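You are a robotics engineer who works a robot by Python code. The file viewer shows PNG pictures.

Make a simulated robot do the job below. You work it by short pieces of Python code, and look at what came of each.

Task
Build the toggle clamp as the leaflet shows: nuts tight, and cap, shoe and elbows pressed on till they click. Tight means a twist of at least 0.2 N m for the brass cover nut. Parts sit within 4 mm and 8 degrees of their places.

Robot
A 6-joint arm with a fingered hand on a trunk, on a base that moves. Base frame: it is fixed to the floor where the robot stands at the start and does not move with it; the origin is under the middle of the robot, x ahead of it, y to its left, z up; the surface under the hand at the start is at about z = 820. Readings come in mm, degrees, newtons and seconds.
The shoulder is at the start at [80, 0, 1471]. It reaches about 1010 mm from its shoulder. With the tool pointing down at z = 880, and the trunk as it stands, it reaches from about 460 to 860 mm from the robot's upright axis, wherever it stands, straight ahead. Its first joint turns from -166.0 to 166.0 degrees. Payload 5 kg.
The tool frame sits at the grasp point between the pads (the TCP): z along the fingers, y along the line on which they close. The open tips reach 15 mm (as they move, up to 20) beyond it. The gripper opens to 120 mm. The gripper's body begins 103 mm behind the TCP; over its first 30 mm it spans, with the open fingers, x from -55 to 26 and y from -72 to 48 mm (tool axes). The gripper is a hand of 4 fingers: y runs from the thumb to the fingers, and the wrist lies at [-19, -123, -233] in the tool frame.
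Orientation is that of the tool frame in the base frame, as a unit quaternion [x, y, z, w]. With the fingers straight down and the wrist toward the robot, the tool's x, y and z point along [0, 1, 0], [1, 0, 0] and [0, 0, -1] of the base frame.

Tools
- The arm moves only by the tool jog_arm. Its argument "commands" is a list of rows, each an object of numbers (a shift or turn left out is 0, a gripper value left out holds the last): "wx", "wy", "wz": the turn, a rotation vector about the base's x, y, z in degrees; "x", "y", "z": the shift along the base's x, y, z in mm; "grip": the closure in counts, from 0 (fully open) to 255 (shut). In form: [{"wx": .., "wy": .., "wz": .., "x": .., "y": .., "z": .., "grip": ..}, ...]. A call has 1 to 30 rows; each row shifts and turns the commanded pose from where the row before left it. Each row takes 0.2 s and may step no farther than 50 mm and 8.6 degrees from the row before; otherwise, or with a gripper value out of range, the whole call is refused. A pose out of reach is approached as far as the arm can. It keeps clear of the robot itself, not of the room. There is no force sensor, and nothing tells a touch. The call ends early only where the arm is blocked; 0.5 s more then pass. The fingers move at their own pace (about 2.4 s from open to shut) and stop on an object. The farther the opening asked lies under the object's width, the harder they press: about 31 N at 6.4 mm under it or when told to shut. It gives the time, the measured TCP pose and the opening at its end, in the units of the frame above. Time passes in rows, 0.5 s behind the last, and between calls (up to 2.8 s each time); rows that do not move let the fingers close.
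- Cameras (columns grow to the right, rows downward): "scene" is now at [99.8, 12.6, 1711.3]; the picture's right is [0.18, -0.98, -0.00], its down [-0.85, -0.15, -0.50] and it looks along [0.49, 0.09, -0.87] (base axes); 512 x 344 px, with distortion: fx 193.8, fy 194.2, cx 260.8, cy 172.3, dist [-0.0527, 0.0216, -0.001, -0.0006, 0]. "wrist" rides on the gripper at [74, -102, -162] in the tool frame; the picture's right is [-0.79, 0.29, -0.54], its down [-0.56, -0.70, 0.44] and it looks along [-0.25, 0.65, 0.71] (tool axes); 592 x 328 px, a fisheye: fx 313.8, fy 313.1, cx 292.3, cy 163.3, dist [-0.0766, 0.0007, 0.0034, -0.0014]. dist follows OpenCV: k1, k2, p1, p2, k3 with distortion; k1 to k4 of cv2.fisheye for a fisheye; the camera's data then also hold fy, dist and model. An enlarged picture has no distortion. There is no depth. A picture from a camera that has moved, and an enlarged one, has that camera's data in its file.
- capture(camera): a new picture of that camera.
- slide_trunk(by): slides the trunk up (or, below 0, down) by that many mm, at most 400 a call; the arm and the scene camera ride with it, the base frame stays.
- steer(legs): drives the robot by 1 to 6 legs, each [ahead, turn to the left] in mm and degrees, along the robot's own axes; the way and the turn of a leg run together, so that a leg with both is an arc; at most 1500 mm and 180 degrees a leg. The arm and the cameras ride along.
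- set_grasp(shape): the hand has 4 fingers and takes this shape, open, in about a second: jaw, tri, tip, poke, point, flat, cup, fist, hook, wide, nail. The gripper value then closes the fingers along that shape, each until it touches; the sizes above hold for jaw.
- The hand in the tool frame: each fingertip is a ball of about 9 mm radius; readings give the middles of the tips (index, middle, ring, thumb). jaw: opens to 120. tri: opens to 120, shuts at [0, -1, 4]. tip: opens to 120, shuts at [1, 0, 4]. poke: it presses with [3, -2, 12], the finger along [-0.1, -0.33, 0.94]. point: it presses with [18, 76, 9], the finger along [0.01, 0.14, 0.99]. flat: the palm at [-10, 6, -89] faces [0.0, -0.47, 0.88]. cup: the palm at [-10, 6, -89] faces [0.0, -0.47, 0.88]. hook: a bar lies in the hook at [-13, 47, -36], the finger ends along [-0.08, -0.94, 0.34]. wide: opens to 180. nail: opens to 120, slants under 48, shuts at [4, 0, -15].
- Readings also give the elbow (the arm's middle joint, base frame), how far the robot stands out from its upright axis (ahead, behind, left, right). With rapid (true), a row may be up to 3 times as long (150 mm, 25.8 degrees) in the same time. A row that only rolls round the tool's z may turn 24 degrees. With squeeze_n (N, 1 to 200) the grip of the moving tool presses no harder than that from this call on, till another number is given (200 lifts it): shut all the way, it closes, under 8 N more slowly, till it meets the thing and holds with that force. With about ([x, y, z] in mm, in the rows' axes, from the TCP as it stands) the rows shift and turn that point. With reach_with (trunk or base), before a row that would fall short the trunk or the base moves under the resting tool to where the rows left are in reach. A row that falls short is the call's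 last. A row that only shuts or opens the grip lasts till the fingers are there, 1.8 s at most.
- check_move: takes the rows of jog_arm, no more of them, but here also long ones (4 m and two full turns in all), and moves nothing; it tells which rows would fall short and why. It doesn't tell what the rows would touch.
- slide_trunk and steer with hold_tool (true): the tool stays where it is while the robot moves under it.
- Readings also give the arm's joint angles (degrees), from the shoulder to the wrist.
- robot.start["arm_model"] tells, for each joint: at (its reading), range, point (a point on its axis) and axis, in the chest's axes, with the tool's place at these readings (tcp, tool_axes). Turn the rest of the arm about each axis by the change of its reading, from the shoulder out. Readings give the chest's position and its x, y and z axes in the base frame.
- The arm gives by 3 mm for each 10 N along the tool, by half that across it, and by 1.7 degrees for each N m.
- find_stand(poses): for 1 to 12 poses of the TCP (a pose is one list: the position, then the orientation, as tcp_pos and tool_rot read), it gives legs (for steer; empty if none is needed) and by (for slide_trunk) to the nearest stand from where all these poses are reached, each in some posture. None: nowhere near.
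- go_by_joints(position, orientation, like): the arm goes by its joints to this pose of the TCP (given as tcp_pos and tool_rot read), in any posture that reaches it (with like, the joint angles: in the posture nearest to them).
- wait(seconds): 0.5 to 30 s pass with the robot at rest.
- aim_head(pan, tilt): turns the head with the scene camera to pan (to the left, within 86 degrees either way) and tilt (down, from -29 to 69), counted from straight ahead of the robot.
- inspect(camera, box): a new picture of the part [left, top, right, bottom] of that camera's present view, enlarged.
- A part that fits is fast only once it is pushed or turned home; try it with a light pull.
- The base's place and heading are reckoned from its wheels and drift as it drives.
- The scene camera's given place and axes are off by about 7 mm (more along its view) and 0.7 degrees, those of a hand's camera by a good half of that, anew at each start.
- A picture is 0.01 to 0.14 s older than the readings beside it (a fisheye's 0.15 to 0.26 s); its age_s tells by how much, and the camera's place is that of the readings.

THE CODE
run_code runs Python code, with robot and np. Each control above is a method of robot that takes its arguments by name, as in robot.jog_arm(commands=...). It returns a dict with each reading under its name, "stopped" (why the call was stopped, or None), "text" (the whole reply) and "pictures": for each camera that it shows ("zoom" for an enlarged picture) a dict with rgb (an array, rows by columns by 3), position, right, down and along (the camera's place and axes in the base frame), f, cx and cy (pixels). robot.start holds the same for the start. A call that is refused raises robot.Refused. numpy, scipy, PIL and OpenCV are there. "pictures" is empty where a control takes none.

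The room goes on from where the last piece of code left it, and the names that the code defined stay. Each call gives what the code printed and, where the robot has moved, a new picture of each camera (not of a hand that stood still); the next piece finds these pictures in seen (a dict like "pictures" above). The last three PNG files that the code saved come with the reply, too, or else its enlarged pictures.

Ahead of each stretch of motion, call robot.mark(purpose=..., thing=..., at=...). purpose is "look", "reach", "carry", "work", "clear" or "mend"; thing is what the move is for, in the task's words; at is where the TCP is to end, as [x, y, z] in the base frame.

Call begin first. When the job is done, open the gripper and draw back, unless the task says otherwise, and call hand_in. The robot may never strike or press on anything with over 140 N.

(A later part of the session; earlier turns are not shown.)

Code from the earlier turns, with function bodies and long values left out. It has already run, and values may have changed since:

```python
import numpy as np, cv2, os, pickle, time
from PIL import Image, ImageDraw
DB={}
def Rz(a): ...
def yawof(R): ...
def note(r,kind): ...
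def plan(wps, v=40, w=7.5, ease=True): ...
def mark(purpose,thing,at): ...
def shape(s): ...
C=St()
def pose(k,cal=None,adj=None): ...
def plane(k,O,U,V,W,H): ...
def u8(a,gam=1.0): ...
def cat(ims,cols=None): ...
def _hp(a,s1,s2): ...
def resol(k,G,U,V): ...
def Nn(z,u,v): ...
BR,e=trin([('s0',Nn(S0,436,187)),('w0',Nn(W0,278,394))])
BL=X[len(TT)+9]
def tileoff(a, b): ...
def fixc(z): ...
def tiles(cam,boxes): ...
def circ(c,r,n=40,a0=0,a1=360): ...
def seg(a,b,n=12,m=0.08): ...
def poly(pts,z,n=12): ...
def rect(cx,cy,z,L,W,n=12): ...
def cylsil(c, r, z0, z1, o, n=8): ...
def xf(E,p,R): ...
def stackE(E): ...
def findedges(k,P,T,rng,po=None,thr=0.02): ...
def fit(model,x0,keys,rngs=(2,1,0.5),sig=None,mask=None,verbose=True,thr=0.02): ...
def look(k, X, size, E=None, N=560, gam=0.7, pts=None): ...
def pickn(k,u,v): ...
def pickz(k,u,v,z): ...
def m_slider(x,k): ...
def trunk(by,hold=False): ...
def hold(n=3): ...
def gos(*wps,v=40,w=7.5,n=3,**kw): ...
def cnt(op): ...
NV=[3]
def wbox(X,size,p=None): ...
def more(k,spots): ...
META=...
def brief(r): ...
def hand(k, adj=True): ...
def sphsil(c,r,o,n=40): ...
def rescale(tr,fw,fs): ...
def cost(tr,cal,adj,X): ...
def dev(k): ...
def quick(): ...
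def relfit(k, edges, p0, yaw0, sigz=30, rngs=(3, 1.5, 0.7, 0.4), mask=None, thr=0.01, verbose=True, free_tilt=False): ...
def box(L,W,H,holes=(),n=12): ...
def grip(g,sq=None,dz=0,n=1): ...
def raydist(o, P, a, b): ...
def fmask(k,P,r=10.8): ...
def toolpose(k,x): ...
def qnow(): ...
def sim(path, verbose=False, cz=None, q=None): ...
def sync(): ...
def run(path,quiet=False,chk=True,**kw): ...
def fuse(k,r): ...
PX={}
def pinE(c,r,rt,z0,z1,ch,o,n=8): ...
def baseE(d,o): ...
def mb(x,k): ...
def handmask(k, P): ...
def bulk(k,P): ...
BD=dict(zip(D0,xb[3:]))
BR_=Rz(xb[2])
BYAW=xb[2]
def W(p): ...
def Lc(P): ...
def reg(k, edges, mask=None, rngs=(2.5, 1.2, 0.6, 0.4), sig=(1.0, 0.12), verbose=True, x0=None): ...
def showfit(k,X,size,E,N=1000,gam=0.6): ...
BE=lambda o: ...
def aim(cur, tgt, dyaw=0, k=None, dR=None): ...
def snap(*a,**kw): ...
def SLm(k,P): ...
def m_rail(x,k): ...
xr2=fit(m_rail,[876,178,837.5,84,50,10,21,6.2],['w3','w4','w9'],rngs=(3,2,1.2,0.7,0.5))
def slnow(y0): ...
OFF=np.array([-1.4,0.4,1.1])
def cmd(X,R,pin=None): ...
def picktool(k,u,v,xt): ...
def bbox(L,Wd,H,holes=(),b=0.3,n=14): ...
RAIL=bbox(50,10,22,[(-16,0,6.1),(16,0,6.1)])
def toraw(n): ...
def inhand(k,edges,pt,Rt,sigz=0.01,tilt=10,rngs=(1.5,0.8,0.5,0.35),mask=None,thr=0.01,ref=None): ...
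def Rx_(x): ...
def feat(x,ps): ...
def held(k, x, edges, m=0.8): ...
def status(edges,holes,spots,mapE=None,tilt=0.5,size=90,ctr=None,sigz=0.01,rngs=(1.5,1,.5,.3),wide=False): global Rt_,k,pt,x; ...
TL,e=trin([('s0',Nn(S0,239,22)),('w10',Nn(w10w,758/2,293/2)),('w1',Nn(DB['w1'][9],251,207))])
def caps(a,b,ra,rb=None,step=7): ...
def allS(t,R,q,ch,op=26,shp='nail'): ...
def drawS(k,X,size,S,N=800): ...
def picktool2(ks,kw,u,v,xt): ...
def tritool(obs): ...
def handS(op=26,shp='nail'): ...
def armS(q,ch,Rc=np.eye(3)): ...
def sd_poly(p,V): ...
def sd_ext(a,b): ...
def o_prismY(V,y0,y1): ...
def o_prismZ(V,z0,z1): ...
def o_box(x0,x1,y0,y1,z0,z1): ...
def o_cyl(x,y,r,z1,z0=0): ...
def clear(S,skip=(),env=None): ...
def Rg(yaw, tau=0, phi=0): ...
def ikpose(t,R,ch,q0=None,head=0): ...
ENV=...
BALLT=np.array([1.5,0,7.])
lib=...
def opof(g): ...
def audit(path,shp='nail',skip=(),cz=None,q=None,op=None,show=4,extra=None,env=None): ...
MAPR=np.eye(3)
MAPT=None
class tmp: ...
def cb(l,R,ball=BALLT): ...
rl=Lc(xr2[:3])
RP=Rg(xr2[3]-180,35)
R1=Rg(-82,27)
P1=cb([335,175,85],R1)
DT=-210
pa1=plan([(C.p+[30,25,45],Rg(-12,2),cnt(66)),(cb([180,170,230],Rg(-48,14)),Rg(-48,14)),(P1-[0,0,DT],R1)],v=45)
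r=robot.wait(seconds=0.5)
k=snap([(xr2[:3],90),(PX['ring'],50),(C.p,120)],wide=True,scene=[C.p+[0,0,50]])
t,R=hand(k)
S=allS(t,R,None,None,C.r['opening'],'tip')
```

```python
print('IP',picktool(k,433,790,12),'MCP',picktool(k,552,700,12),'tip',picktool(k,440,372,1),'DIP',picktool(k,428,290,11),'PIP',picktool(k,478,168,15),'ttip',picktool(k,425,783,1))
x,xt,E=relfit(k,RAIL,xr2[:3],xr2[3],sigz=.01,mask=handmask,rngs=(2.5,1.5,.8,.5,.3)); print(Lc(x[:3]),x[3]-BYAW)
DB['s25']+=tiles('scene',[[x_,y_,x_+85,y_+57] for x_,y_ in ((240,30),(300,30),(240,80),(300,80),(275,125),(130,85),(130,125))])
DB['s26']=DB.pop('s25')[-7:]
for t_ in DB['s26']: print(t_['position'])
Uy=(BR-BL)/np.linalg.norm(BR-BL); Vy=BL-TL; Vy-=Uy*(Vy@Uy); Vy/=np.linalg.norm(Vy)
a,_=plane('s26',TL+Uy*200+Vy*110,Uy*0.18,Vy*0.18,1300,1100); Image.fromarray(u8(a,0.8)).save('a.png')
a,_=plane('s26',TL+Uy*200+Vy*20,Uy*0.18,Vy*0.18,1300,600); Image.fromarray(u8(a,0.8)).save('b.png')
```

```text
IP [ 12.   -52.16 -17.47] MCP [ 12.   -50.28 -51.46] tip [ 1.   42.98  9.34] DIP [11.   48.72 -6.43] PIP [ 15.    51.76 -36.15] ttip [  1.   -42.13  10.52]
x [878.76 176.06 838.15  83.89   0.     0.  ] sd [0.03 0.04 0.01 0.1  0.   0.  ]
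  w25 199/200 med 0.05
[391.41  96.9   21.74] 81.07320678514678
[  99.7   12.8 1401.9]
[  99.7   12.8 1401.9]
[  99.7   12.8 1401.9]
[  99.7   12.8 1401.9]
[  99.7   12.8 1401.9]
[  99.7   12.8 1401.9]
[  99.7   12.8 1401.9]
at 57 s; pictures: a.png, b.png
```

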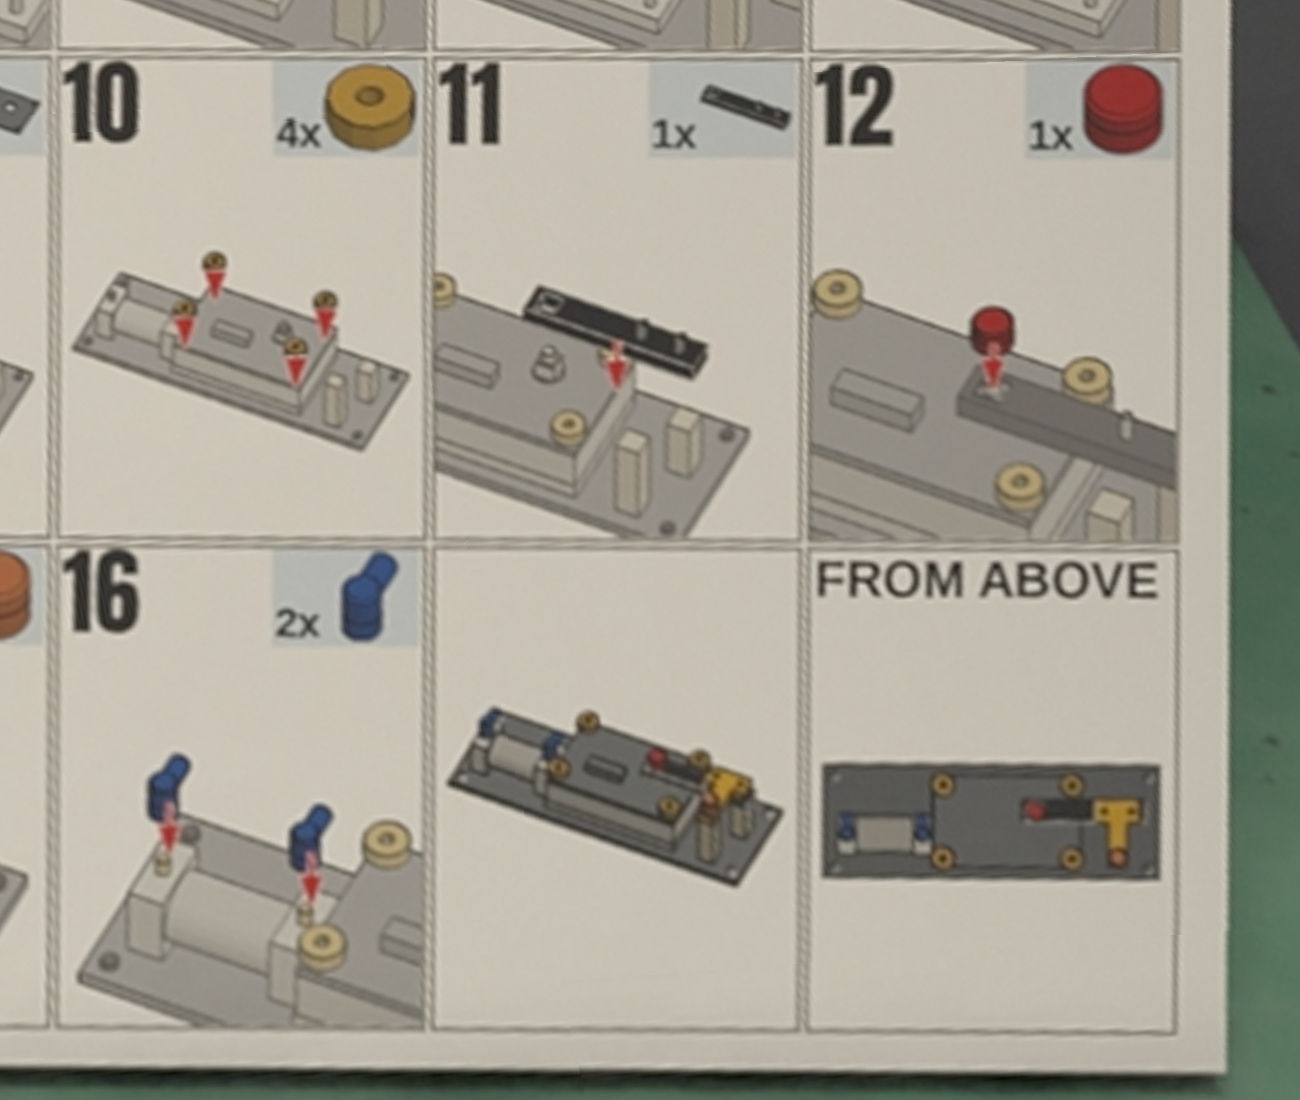

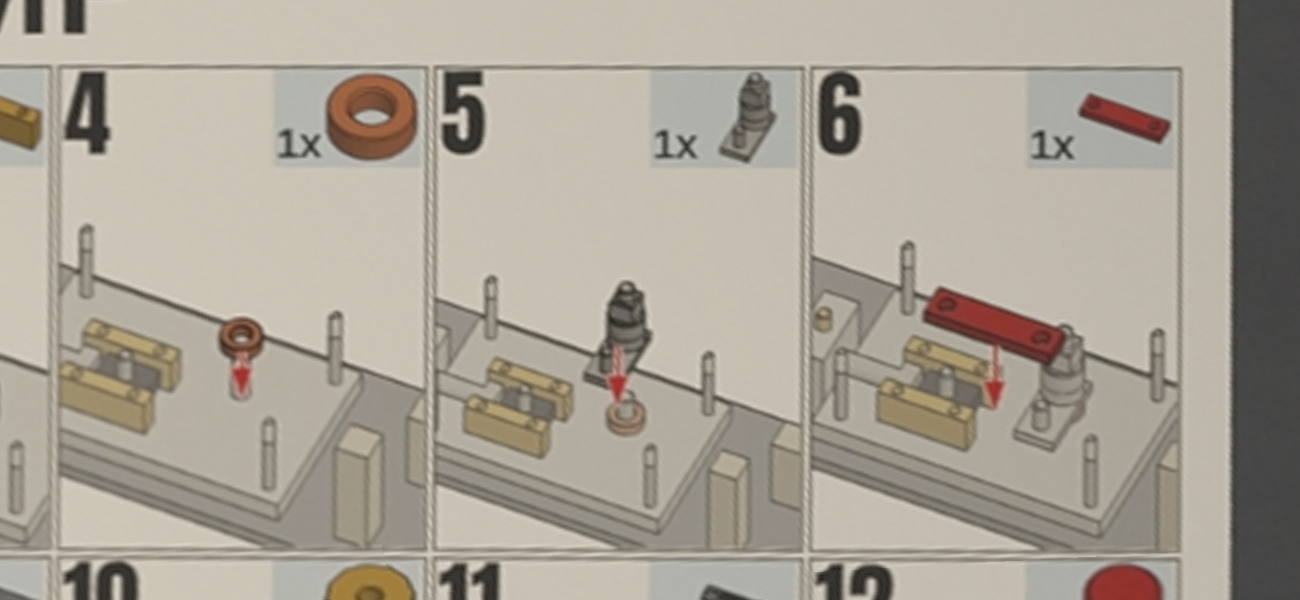

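```python
s=open('lib15.py').read().replace("ti,di,pi=(2,h,7),(3,h+6,-10),(6.5,40+op*0.3,-40); tt,ip,mc=(1,-h,7),(1,-h-14,-19),(1,-44-op*0.25,-57)","ti,di,pi=(1,h,9.5),(2,h+6,-7),(5,34+op*0.29,-36); tt,ip,mc=(1,-h,10),(1,-h-10,-17.5),(1,-35-op*0.25,-52)").replace("caps(mc,(0,-45,-110),15,20)","caps(mc,(0,-32,-105),15,22)")
open('lib15.py','w').write(s); exec(s)
BALLT=np.array([1,0,9.7])
for yaw in (-90,90):
  for zb in (38,42):
    R=Rg(yaw+BYAW,35); t=W([-10,57,zb])-R@BALLT
    for op in (46,56):
        S=allS(t,R,None,None,op,'tip'); print(yaw,zb,op,clear(S,skip=('rail2',))[:5])
xr2v=x.copy(); t,R=hand(k); OFF=t-C.p; print(OFF)
RP=Rg(xr2v[3]-180,35); g=xr2v[:3]-[0,0,6]
pg=g-RP@BALLT-OFF
pa=plan([(pg+[-10,35,40],RP,cnt(64)),(pg+[0,0,24],RP)],v=25)
audit(pa,'tip',show=6)
run(pa+[pa[-1]]*3); quick()
k=snap([(xr2[:3],90),(PX['ring'],50),(C.p,120)],wide=True)
x,xt,E=relfit(k,RAIL,xr2v[:3],xr2v[3],sigz=.01,mask=handmask,rngs=(2.5,1.5,.8,.5,.3)); print(Lc(x[:3]),x[3]-BYAW)
t,R=hand(k); print('ball mid minus rail top',t+R@BALLT-x[:3],yawof(R)-x[3])
Image.fromarray(showfit(k,x[:3]+[0,0,10],130,E)).save('a.png')
```

```text
-90 38 46 [(1.6, 'thumb', 'rod'), (1.6, 'thumb', 'sNL'), (2.7, 'thumb', 'cyl'), (5.3, 'thumb', 'port1'), (6.4, 'index', 'slider')]
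-90 38 56 [(-1.4, 'thumb', 'cyl'), (0.7, 'thumb', 'port1'), (1.6, 'thumb', 'rod'), (2.3, 'thumb', 'sNL'), (7.0, 'index', 'pivot')]
-90 42 46 [(3.4, 'thumb', 'sNL'), (3.6, 'thumb', 'rod'), (4.6, 'thumb', 'cyl'), (5.7, 'thumb', 'port1'), (8.1, 'index', 'slider')]
-90 42 56 [(0.3, 'thumb', 'cyl'), (0.8, 'thumb', 'port1'), (4.0, 'thumb', 'rod'), (4.1, 'thumb', 'sNL'), (7.2, 'index', 'pivot')]
90 38 46 [(-3.8, 'mid', 'sFL'), (2.6, 'index', 'rod'), (3.7, 'thumb', 'pivot'), (5.7, 'thumb', 'slider'), (6.6, 'index', 'cyl')]
90 38 56 [(-3.8, 'mid', 'sFL'), (-0.8, 'thumb', 'pivot'), (1.8, 'index', 'cyl'), (2.6, 'index', 'rod'), (7.8, 'thumb', 'plate')]
90 42 46 [(-3.8, 'mid', 'sFL'), (4.2, 'index', 'rod'), (5.4, 'thumb', 'pivot'), (7.2, 'index', 'cyl'), (7.4, 'thumb', 'slider')]
90 42 56 [(-3.8, 'mid', 'sFL'), (1.3, 'thumb', 'pivot'), (2.6, 'index', 'cyl'), (4.7, 'index', 'rod'), (11.5, 'thumb', 'slider')]
[-2.05 -0.15  0.11]
margins [133.5  55.   26.7 114.9  13.2  40.4] err 0.02 max step [ 1.4  4.1 10.9  1.1  3.7  8.3]
rows 7 [(8.9, 'thumb', 'wall', 6), (13.8, 'index', 'rail2', 5), (24.8, 'ring', 'frame', 5), (29.3, 'palm', 'board', 0), (29.5, 'thumb', 'table', 6), (42.8, 'ring', 'foot', 6)]
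t 58.8 tcp [872.6, 176.2, 862.8] yaw -95.7 dev [-1.9 -0.7 -0.6] [-0.14 -0.19  0.42] open 63.3 elb [430.8, 168.4, 1021.4] q [-26  65  35 -49 -92 128] stop None
  hand [872.22 176.96 862.06] dev [-2.24  0.07 -1.35] [-0.08 -0.24  0.38] tips [0.8, 40.9, 5.5] [0.1, -42.3, 4.5]
view w26
x [879.68 174.87 838.15  83.81  -0.     0.  ] sd [0.03 0.04 0.01 0.1  0.   0.  ]
  w26 162/200 med 0.05
[392.27  95.67  21.74] 80.99904254441766
ball mid minus rail top [-0.89  1.05 16.93] -179.52523233633514
at 59 s; pictures: scene, wrist, a.png
```

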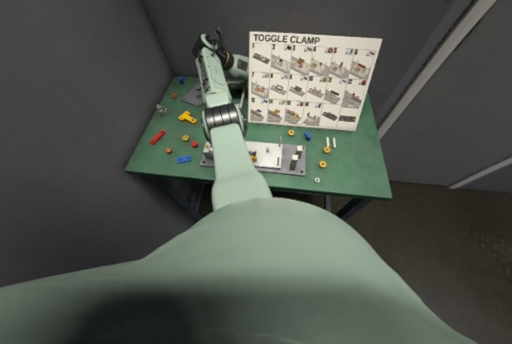

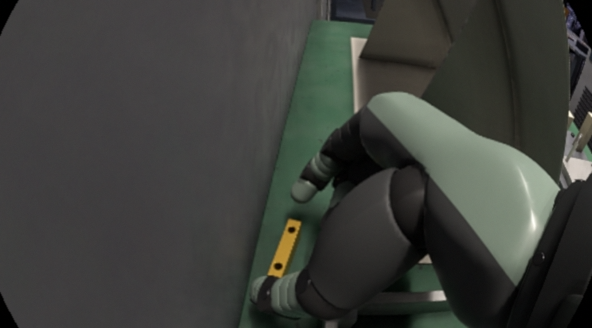

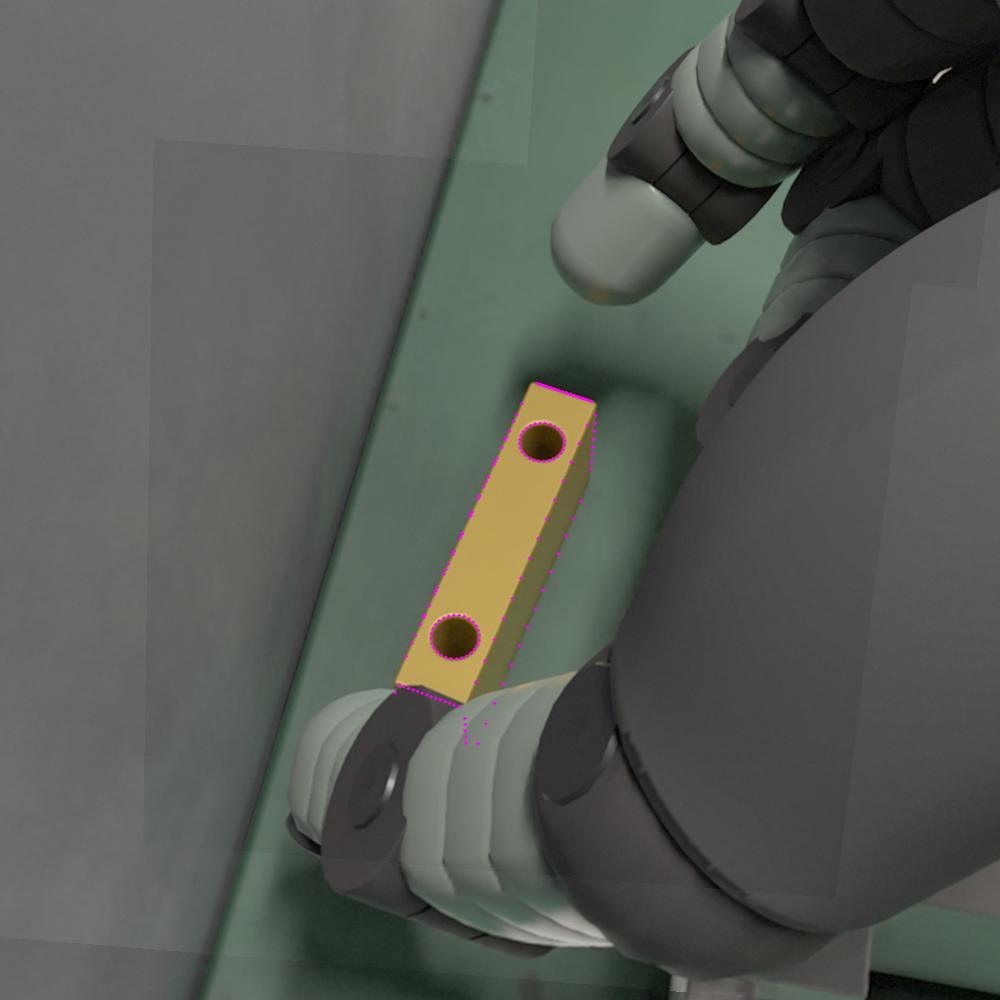

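```python
gos((C.p+[0.9,-1.0,-22.9],C.R),v=10,n=1)
run([(C.p.copy(),C.R.copy(),255)]*3,squeeze_n=10); quick()
k=snap([(xr2[:3],90)],wide=False)
x,xt,E=relfit(k,RAIL,x[:3],x[3],sigz=.01,mask=handmask,rngs=(2.5,1.5,.8,.5,.3)); print(Lc(x[:3]),x[3]-BYAW,xt)
t,R=hand(k); print('ball mid minus rail top',t+R@BALLT-x[:3],yawof(R)-x[3])
Image.fromarray(showfit(k,x[:3],100,E)).save('a.png')
```

```text
t 60.0 tcp [872.7, 175.3, 841.0] yaw -95.7 dev [-2.7 -0.6  0.5] [-0.14 -0.19  0.42] open 63.3 elb [429.6, 166.7, 1022.2] q [-26  65  31 -49 -89 131] stop None
t 61.9 tcp [872.6, 175.4, 840.9] yaw -95.7 dev [-2.8 -0.5  0.4] [-0.14 -0.19  0.42] open 43.7 elb [427.8, 167.8, 1022.9] q [-26  65  31 -49 -89 131] stop None
  hand [872.37 174.31 839.06] dev [-2.99 -1.58 -1.45] [-0.09 -0.18  0.34] tips [-0.5, 30.0, 5.5] [0.1, -33.7, 3.1]
view w27
x [878.12 175.38 838.15  84.    -0.     0.  ] sd [0.03 0.06 0.01 0.13 0.   0.  ]
  w27 98/200 med 0.06
[390.75  96.25  21.74] 81.18906977727126 [ 3.49 -1.09  4.7 ]
ball mid minus rail top [ 0.74 -1.18 -5.52] -179.73541357788673
at 62 s; pictures: scene, wrist, a.png
```

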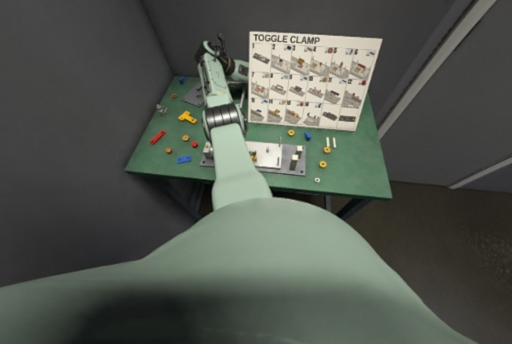

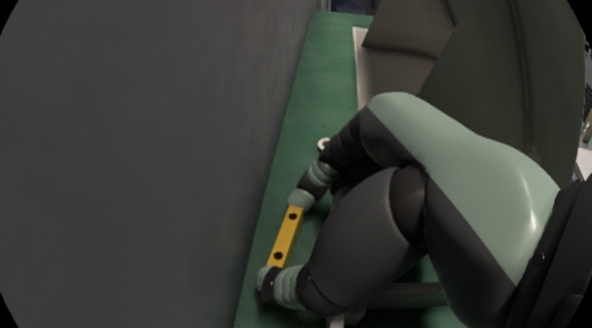

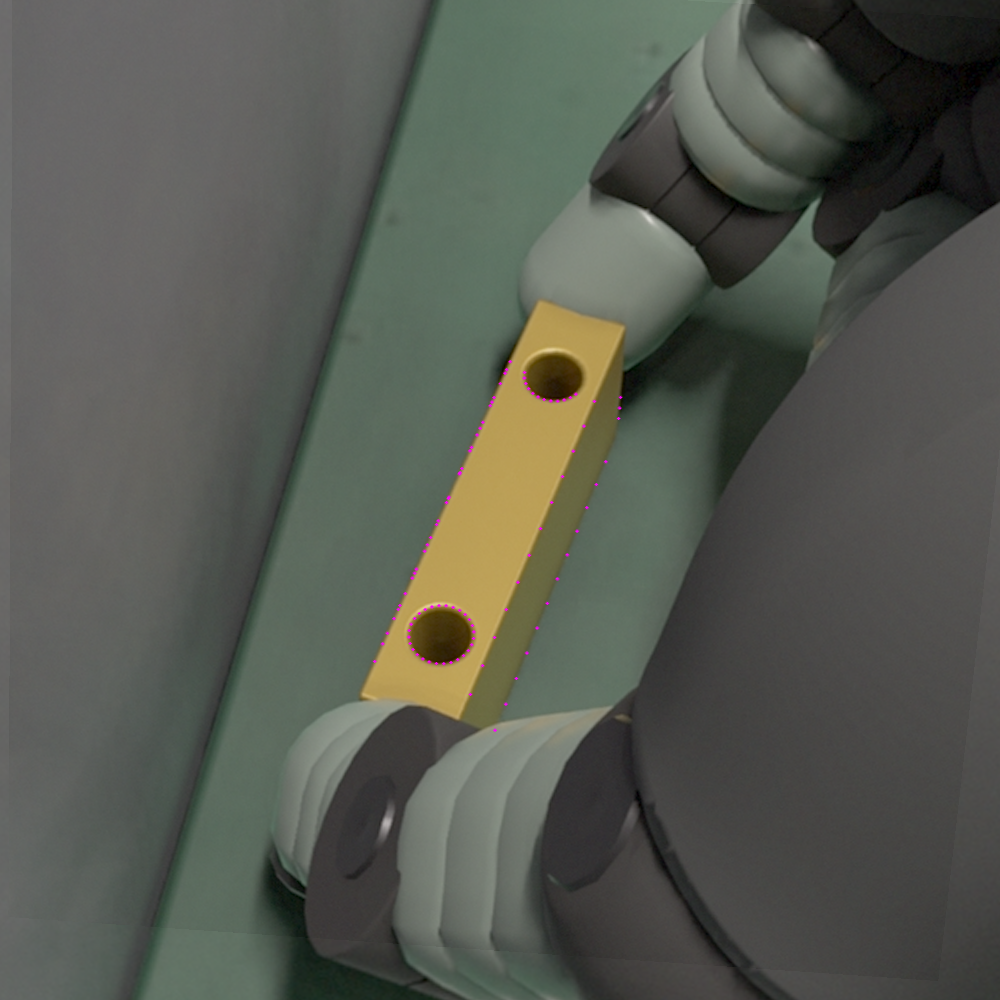

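```python
def fmask(k,P,infl=0.8):
    if k not in META or 'p' not in META[k]: return np.ones(len(P),bool)
    t,R=hand(k); o=R.T@(pose(k)[0]-t); Pt=(P-t)@R; r=META[k]['r']; ft=np.array(r['fingertips'])
    S=handS(ft[0,1]-ft[3,1]-19.6,'nail' if r['shape']=='nail' else 'tip'); A=np.vstack([S['index'],S['thumb'][:-6],S['mid']]); A[:,1]+=(ft[0,1]+ft[3,1])/2*0.8
    D=Pt-o; L=np.linalg.norm(D,axis=1); D/=L[:,None]; Cc=A[:,:3]-o; s=D@Cc.T; d2=(Cc**2).sum(1)[None]-s**2; r2=(A[:,3]+infl)**2
    hit=(d2<r2)&(s-np.sqrt(np.maximum(r2-d2,0))<L[:,None]-0.5)
    return ~hit.any(1)
pt,Rt_=toolpose(k,x)
x,pt1,Rt1,Es=inhand(k,RAIL,pt,Rt_,sigz=3,tilt=0.01,rngs=(.8,.5,.3))
x,pt,Rt_,Es=inhand(k,RAIL,(pt+pt1)/2,Rt_,sigz=.01,tilt=0.01,rngs=(.8,.5,.3))
Image.fromarray(showfit(k,x[:3],80,Es,700)).save('a.png')
def partpose(l,yaw,pt,Rt):
    R=Rz(BYAW+yaw)@Rt.T; return W(l)-R@pt-OFF,R
RAILS=np.array([[*(pt+Rt_@[a,0,-b]),5.5] for a in (-20,-10,0,10,20) for b in (5,17)])
ENV.pop('rail2',None)
pa1=plan([(C.p+[0,0,25],C.R),(C.p+[-12,35,45],C.R),(cb([335,185,100],Rg(-85,33)),Rg(-85,33))],v=25)
q=audit(pa1,'tip',op=44,extra=RAILS,show=6)
pe,Re=partpose([-10,57,60],90,pt,Rt_); print(yawof(Re))
for DT in (230,260,300):
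  with tmp(pa1[-1][0]+[0,0,DT],pa1[-1][1]):
    pa2=plan([(cb([200,190,260],Rg(-80,35)),Rg(-80,35)),(pe+[30,10,70],Re),(pe+[0,0,25],Re),(pe,Re)],v=45)
    audit(pa2,'tip',op=44,extra=RAILS,cz=1161.3+DT,q=q,show=6)
```

```text
x [878.23 175.1  837.52  84.01  -0.     0.  ] sd [0.08 0.27 0.49 0.11 0.01 0.01]
  w27 119/200 med 0.05
  tool [ 3.24 -0.82  5.29] local [390.84  95.96  21.11] yaw 81.20 tilt [-0.  0.]
x [878.18 175.26 837.84  84.02   0.     0.  ] sd [0.03 0.06 0.01 0.11 0.01 0.01]
  w27 119/200 med 0.05
  tool [ 3.36 -0.98  4.99] local [390.8   96.13  21.43] yaw 81.21 tilt [0. 0.]
margins [131.4  56.2  28.7 114.8  12.8  41.4] err 0.02 max step [1.5 3.2 8.9 0.2 2.6 5.9]
rows 8 [(9.6, 'thumb', 'wall', 0), (10.9, 'part', 'table', 0), (16.8, 'ring', 'frame', 0), (31.2, 'ring', 'foot', 0), (32.9, 'palm', 'board', 4), (51.3, 'elbow', 'sNL', 7)]
-86.94084569533521
margins [119.9  60.3  27.6 109.6   3.6  45.1] err 0.02 max step [ 2.2  7.1 11.   1.2  2.3  5.8]
rows 13 [(4.5, 'part', 'rod', 12), (6.2, 'part', 'slider', 12), (7.0, 'part', 'pin', 12), (11.6, 'thumb', 'sNL', 12), (12.2, 'thumb', 'port1', 12), (12.6, 'thumb', 'cyl', 12)]
margins [119.9  59.5  31.1 111.    6.5  41. ] err 0.02 max step [1.8 6.7 9.5 0.9 2.2 5.5]
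rows 14 [(4.5, 'part', 'rod', 13), (6.2, 'part', 'slider', 13), (7.0, 'part', 'pin', 13), (11.6, 'thumb', 'sNL', 13), (12.2, 'thumb', 'port1', 13), (12.6, 'thumb', 'cyl', 13)]
margins [119.9  59.1  36.3 112.5  10.3  35.7] err 0.02 max step [1.8 6.7 8.3 0.7 2.4 5.6]
rows 14 [(4.5, 'part', 'rod', 13), (6.2, 'part', 'slider', 13), (7.0, 'part', 'pin', 13), (11.6, 'thumb', 'sNL', 13), (12.2, 'thumb', 'port1', 13), (12.6, 'thumb', 'cyl', 13)]
at 62 s; pictures: a.png
```

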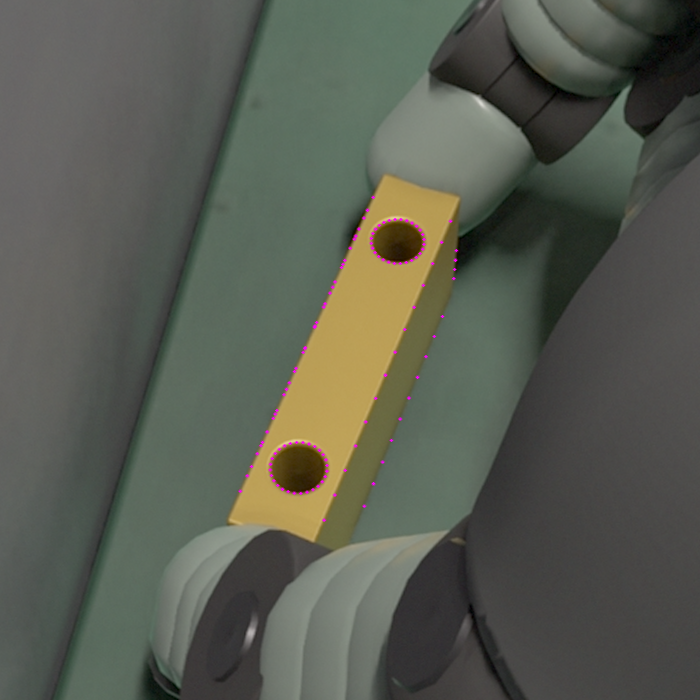

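```python
mark('carry','second brass rail',pe-[0,0,16])
run(pa1)
trunk(240)
OFF=np.array([-1.6,0.0,0.7])
pe,Re=partpose([-9.6,57,60],90,pt,Rt_)
pa2=plan([(cb([200,190,260],Rg(-80,35)),Rg(-80,35)),(pe+[30,10,70],Re),(pe+[0,0,25],Re),(pe+[0,0,3],Re)],v=42)
audit(pa2,'tip',op=44,extra=RAILS,show=6)
run(pa2+[pa2[-1]]*3)
def BE2(o):
    d=BD; zp=d['zp']; E=[]
    for c in ((28,100),(-52,100),(28,-40),(-52,-40)): E+=[circ([c[0],c[1],d['zs']],d['rst'],16)]+cylsil(c,d['rs'],zp+2,d['zs']-17,o,8)
    for c in ((-10,73),(-10,41)): E+=pinE((c[0],c[1]+d['dy']),d['rd'],d['rdt'],zp,d['zd'],2.5,o,5)
    E+=pinE((0,0),d['rp'],d['rpt'],zp,d['zv'],3,o)+pinE((-26,d['yp']),d['rq'],d['rqt'],34,d['zq'],3,o)
    E+=poly([(d['x0'],d['y0']),(d['x1'],d['y0']),(d['x1'],d['y1']),(d['x0'],d['y1'])],zp,24)
    return E+[circ([-26,d['yo'],d['zo']],d['rot'],16)]
BS=[(W([-10,57,35]),80),(W([0,0,30]),80),(W([28,100,50]),70),(W([28,-40,50]),80)]
status(RAIL,[(16,0,-22),(-16,0,-22)],BS,BE2,tilt=2,size=130,ctr=[-5,45,45])
```

```text
t 64.0 tcp [811.8, 260.2, 921.1] yaw -84.8 dev [-3.3 -0.8 -0.3] [-0.1  -0.28  0.23] open 43.8 elb [389.8, 199.3, 981.1] q [ -33   58   59  -49 -102  111] stop None
t 67.5 tcp [812.4, 261.1, 1159.3] yaw -84.8 dev [-2.7  0.1 -2.1] [-0.1  -0.28  0.23] open 43.8 elb [389.3, 197.2, 1222.2] q [ -33   58   60  -49 -102  111] stop None
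chest [1.3, -0.6, 1400.1] 238.89999999999986
margins [119.9  60.1  28.6 110.    4.5  44.2] err 0.01 max step [ 1.9  6.6 10.   1.   2.1  5.4]
rows 14 [(6.8, 'part', 'rod', 13), (7.4, 'part', 'pin', 13), (9.0, 'part', 'slider', 13), (13.8, 'thumb', 'sNL', 13), (13.9, 'thumb', 'cyl', 13), (13.9, 'thumb', 'port1', 13)]
t 71.0 tcp [472.6, 113.3, 882.2] yaw -86.5 dev [-3.6 -2.   1.3] [-0.18 -0.08  0.46] open 43.9 elb [76.2, -2.1, 992.3] q [ -44   -6  114  -52 -104  128] stop None
view w28
x [477.88 114.31 879.65  93.37  -0.37   0.55] sd [0.03 0.05 0.01 0.12 0.3  0.21]
  w28 120/200 med 0.04
  tool [ 3.45 -1.22  5.05] local [-12.01  54.9   63.24] yaw 90.56 tilt [-0.37  0.55]
x [-1.18  1.39 -1.49  0.13 -0.08 -0.1 ] sd [0.24 0.2  0.26 0.06 0.07 0.03]
  w28 155/356 med 0.05
hand local [-18.76  55.4   63.72] map-cmd [-5.11 -0.78 -0.72]
x [476.77 116.03 878.    93.27  -0.24   0.49] sd [0.03 0.05 0.01 0.12 0.3  0.2 ]
  w28 120/200 med 0.04
  tool [ 3.45 -1.23  5.06] local [-13.04  56.67  61.59] yaw 90.45 tilt [-0.24  0.49]
[[-13.35  72.59  39.53]
 [-13.1   40.59  39.65]]
at 71 s; pictures: scene, wrist, a.png
```

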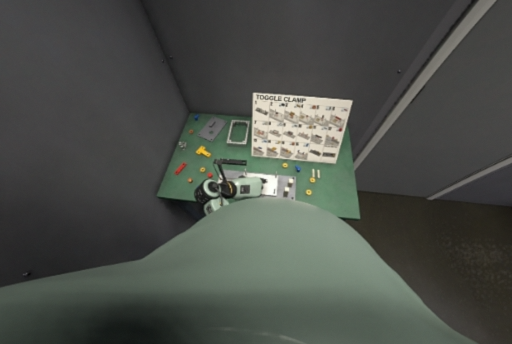

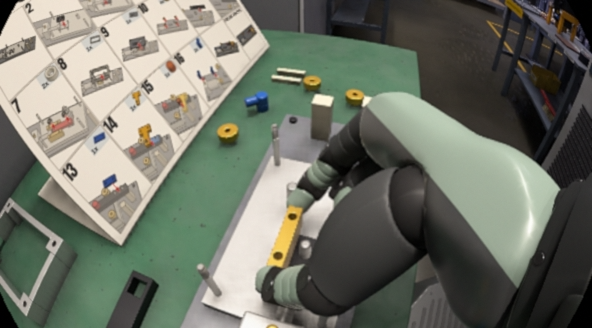

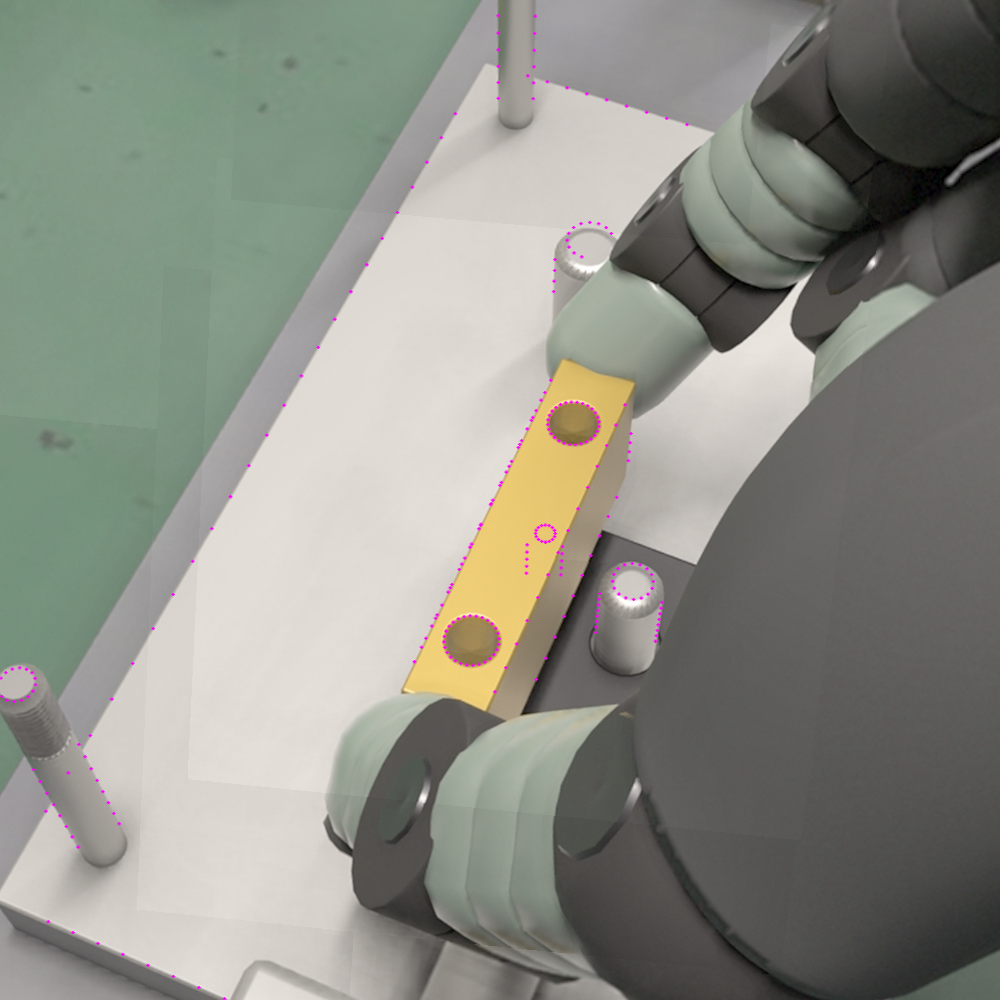

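```python
BD['zv']=44.1
gos(aim(Lc(x[:3]),[-9.4,57.05,57.3],-0.45),v=4)
status(RAIL,[(16,0,-22),(-16,0,-22)],BS,BE2,tilt=2,size=130,ctr=[-5,45,45])
```

```text
t 72.1 tcp [476.6, 115.1, 877.1] yaw -87.1 dev [-3.2 -0.8  0.5] [-0.22 -0.22  0.3 ] open 43.9 elb [76.9, -4.0, 992.3] q [ -44   -6  113  -51 -104  128] stop None
view w29
x [482.04 115.64 874.86  92.7   -0.29   0.27] sd [0.03 0.05 0.01 0.12 0.29 0.19]
  w29 120/200 med 0.04
  tool [ 3.43 -1.26  5.04] local [-7.79 56.02 58.45] yaw 89.89 tilt [-0.29  0.27]
x [-2.01  1.06 -0.71  0.04  0.13 -0.03] sd [0.24 0.18 0.23 0.05 0.06 0.03]
  w29 149/356 med 0.04
hand local [-15.92  56.04  59.72] map-cmd [-5.9  -0.59 -0.44]
x [479.56 116.8  873.99  92.68  -0.24   0.4 ] sd [0.03 0.05 0.01 0.11 0.29 0.19]
  w29 120/200 med 0.04
  tool [ 3.43 -1.26  5.04] local [-10.21  57.3   57.57] yaw 89.87 tilt [-0.24  0.4 ]
[[-10.33  73.21  35.51]
 [-10.4   41.21  35.64]]
at 72 s; pictures: scene, wrist, a.png
```

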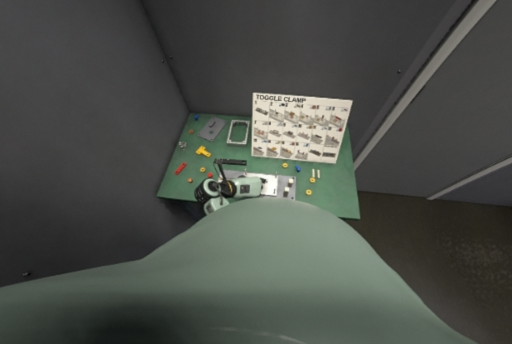

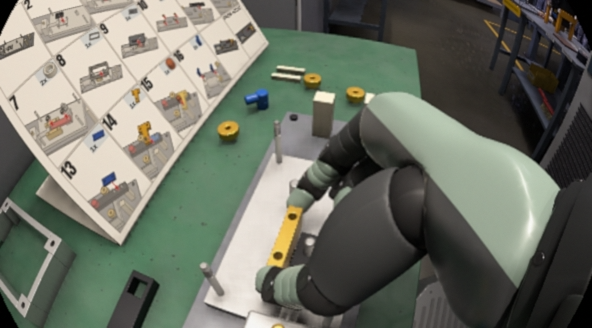

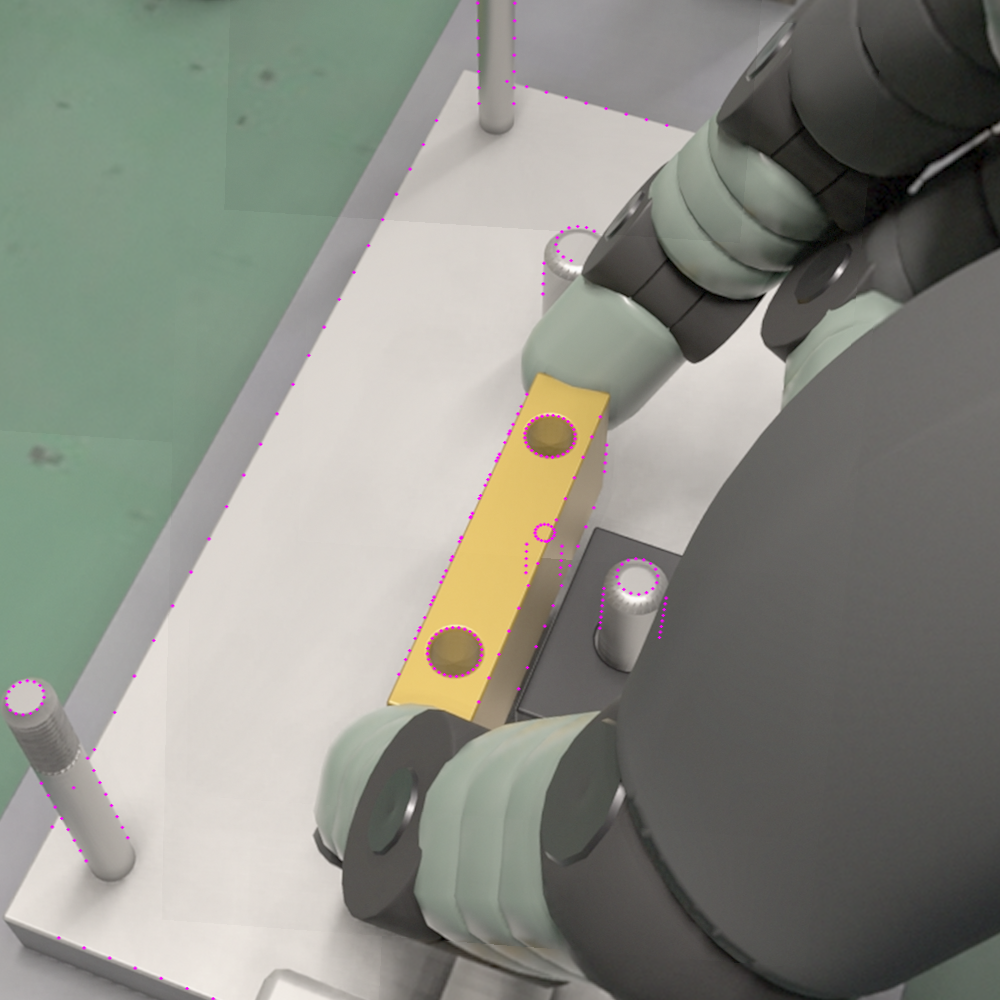

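```python
p,R=aim(Lc(x[:3]),[-9.35,57.1,46.5],0)
gos(([p[0],p[1],C.p[2]-0.5],R),(p,R),v=2.5)
status(RAIL,[(16,0,-22),(-16,0,-22)],BS,BE2,tilt=3,size=130,ctr=[-5,45,45])
```

```text
t 74.4 tcp [477.4, 114.3, 865.7] yaw -87.1 dev [-3.3 -1.4  0.2] [-0.22 -0.22  0.3 ] open 43.3 elb [76.9, -4.0, 992.3] q [ -44   -6  111  -51 -102  130] stop None
view w30
x [483.17 115.08 863.9   92.8   -0.57   2.79] sd [0.03 0.05 0.01 0.12 0.27 0.26]
  w30 120/200 med 0.04
  tool [ 3.5  -0.66  5.09] local [-6.69 55.4  47.49] yaw 89.99 tilt [-0.57  2.79]
x [-1.51  1.57 -0.79 -0.04  0.14 -0.04] sd [0.22 0.16 0.23 0.05 0.06 0.03]
  w30 163/356 med 0.04
hand local [-14.41  56.26  48.82] map-cmd [-5.27 -0.15 -0.26]
x [481.16 116.49 863.08  92.77  -0.61   3.05] sd [0.03 0.05 0.01 0.12 0.27 0.25]
  w30 120/200 med 0.04
  tool [ 3.5  -0.66  5.09] local [-8.62 56.91 46.67] yaw 89.96 tilt [-0.61  3.05]
[[-9.79 72.74 24.57]
 [-9.81 40.74 24.83]]
at 74 s; pictures: scene, wrist, a.png
```

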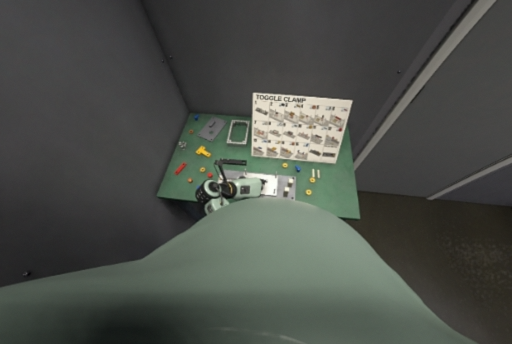

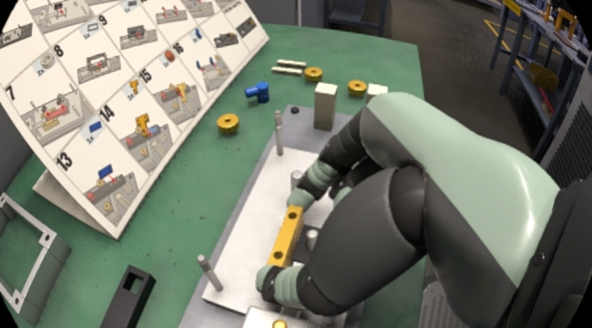

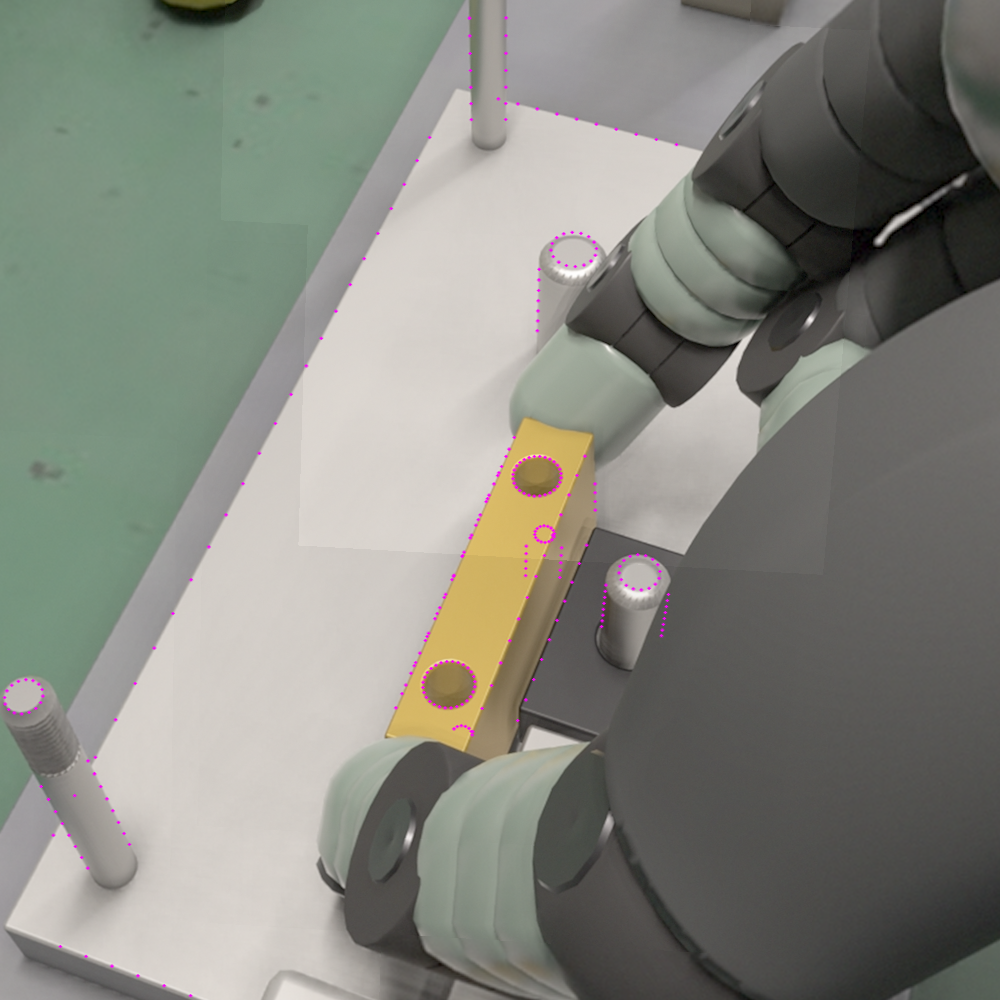

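```python
gos((C.p+BR_@[-1.0,0,-2.2],C.R),v=2.5,n=0)
mark('clear','second brass rail',C.p+[0,0,50])
run([(C.p.copy(),C.R.copy(),cnt(54))]*2)
gos((C.p+[0,0,50],C.R),v=18)
k=snap(BS+[(W([-26,53,33]),60)],wide=True)
E=reg(k,BE2); print('hand local',Lc(hand(k)[0]),'map-cmd',hand(k)[0]-C.p)
x,_,Es=relfit(k,RAIL,W([-10,57,42]),BYAW+90,sigz=3,mask=handmask,rngs=(1.5,1,.6,.4),free_tilt=True); print(Lc(x[:3]),x[3]-BYAW)
Image.fromarray(showfit(k,W([-10,50,35]),120,Es)).save('a.png')
```

```text
t 75.1 tcp [477.0, 114.4, 863.8] yaw -87.0 dev [-2.7 -1.3  0.5] [-0.14 -0.22  0.44] open 43.2 elb [78.1, -2.0, 993.9] q [ -44   -6  111  -51 -102  130] stop None
t 76.8 tcp [477.0, 114.5, 863.8] yaw -87.1 dev [-2.7 -1.2  0.5] [-0.22 -0.22  0.3 ] open 52.3 elb [78.1, -2.0, 993.9] q [ -44   -6  111  -51 -102  130] stop None
t 78.3 tcp [475.9, 113.7, 913.7] yaw -87.0 dev [-3.8 -2.   0.4] [-0.14 -0.22  0.44] open 52.3 elb [83.4, 6.6, 990.5] q [ -44   -5  118  -53 -108  123] stop None
view w31
x [-1.51  1.49 -0.92 -0.    0.09 -0.1 ] sd [0.27 0.23 0.25 0.06 0.06 0.03]
  w31 154/356 med 0.05
hand local [-15.91  56.16  96.51] map-cmd [-5.77 -0.27 -0.37]
x [480.27 115.85 856.48  93.17   0.92   0.35] sd [0.35 0.76 1.76 0.32 1.08 0.51]
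  w31 97/200 med 0.02
[-9.55 56.32 40.07] 90.3549959691269
at 78 s; pictures: scene, wrist, a.png
```

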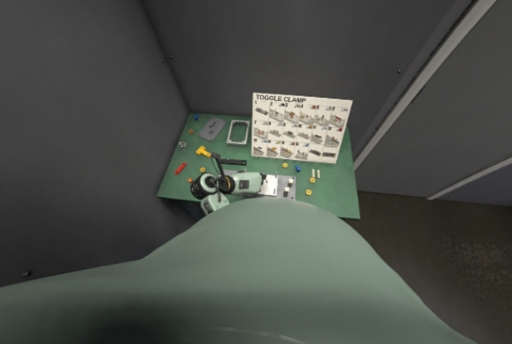

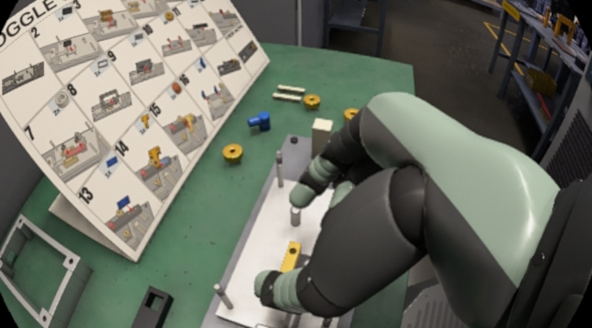

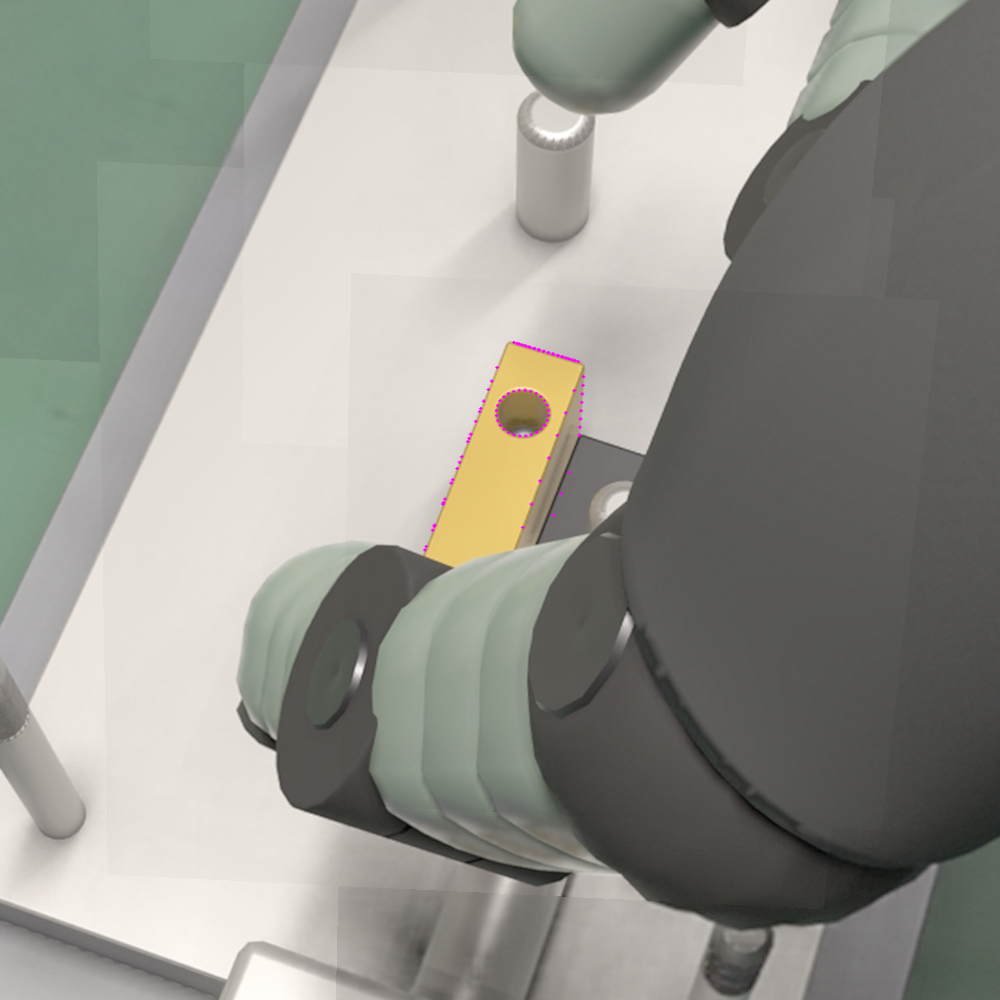

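```python
ENV['rail2']=o_box(-15,-5,32,82,0,42)
NV[0]+=1; DB['s32']=tiles('scene',[[x_,y_,x_+85,y_+57] for x_,y_ in ((150,100),(150,140),(205,100))])
cat([look(k,[636,535,835],90,N=450,gam=0.6) for k in ('s0','s26','w10','w23')]+[look(k,[735.7,517.5,822],50,N=450,gam=0.6) for k in ('s0','s26','w10','w23')]+[look(k,[497,490,820],100,N=450,gam=0.6) for k in ('s0','s26','w10','w23')],4).save('a.png')
```

```text
at 78 s; pictures: a.png
```

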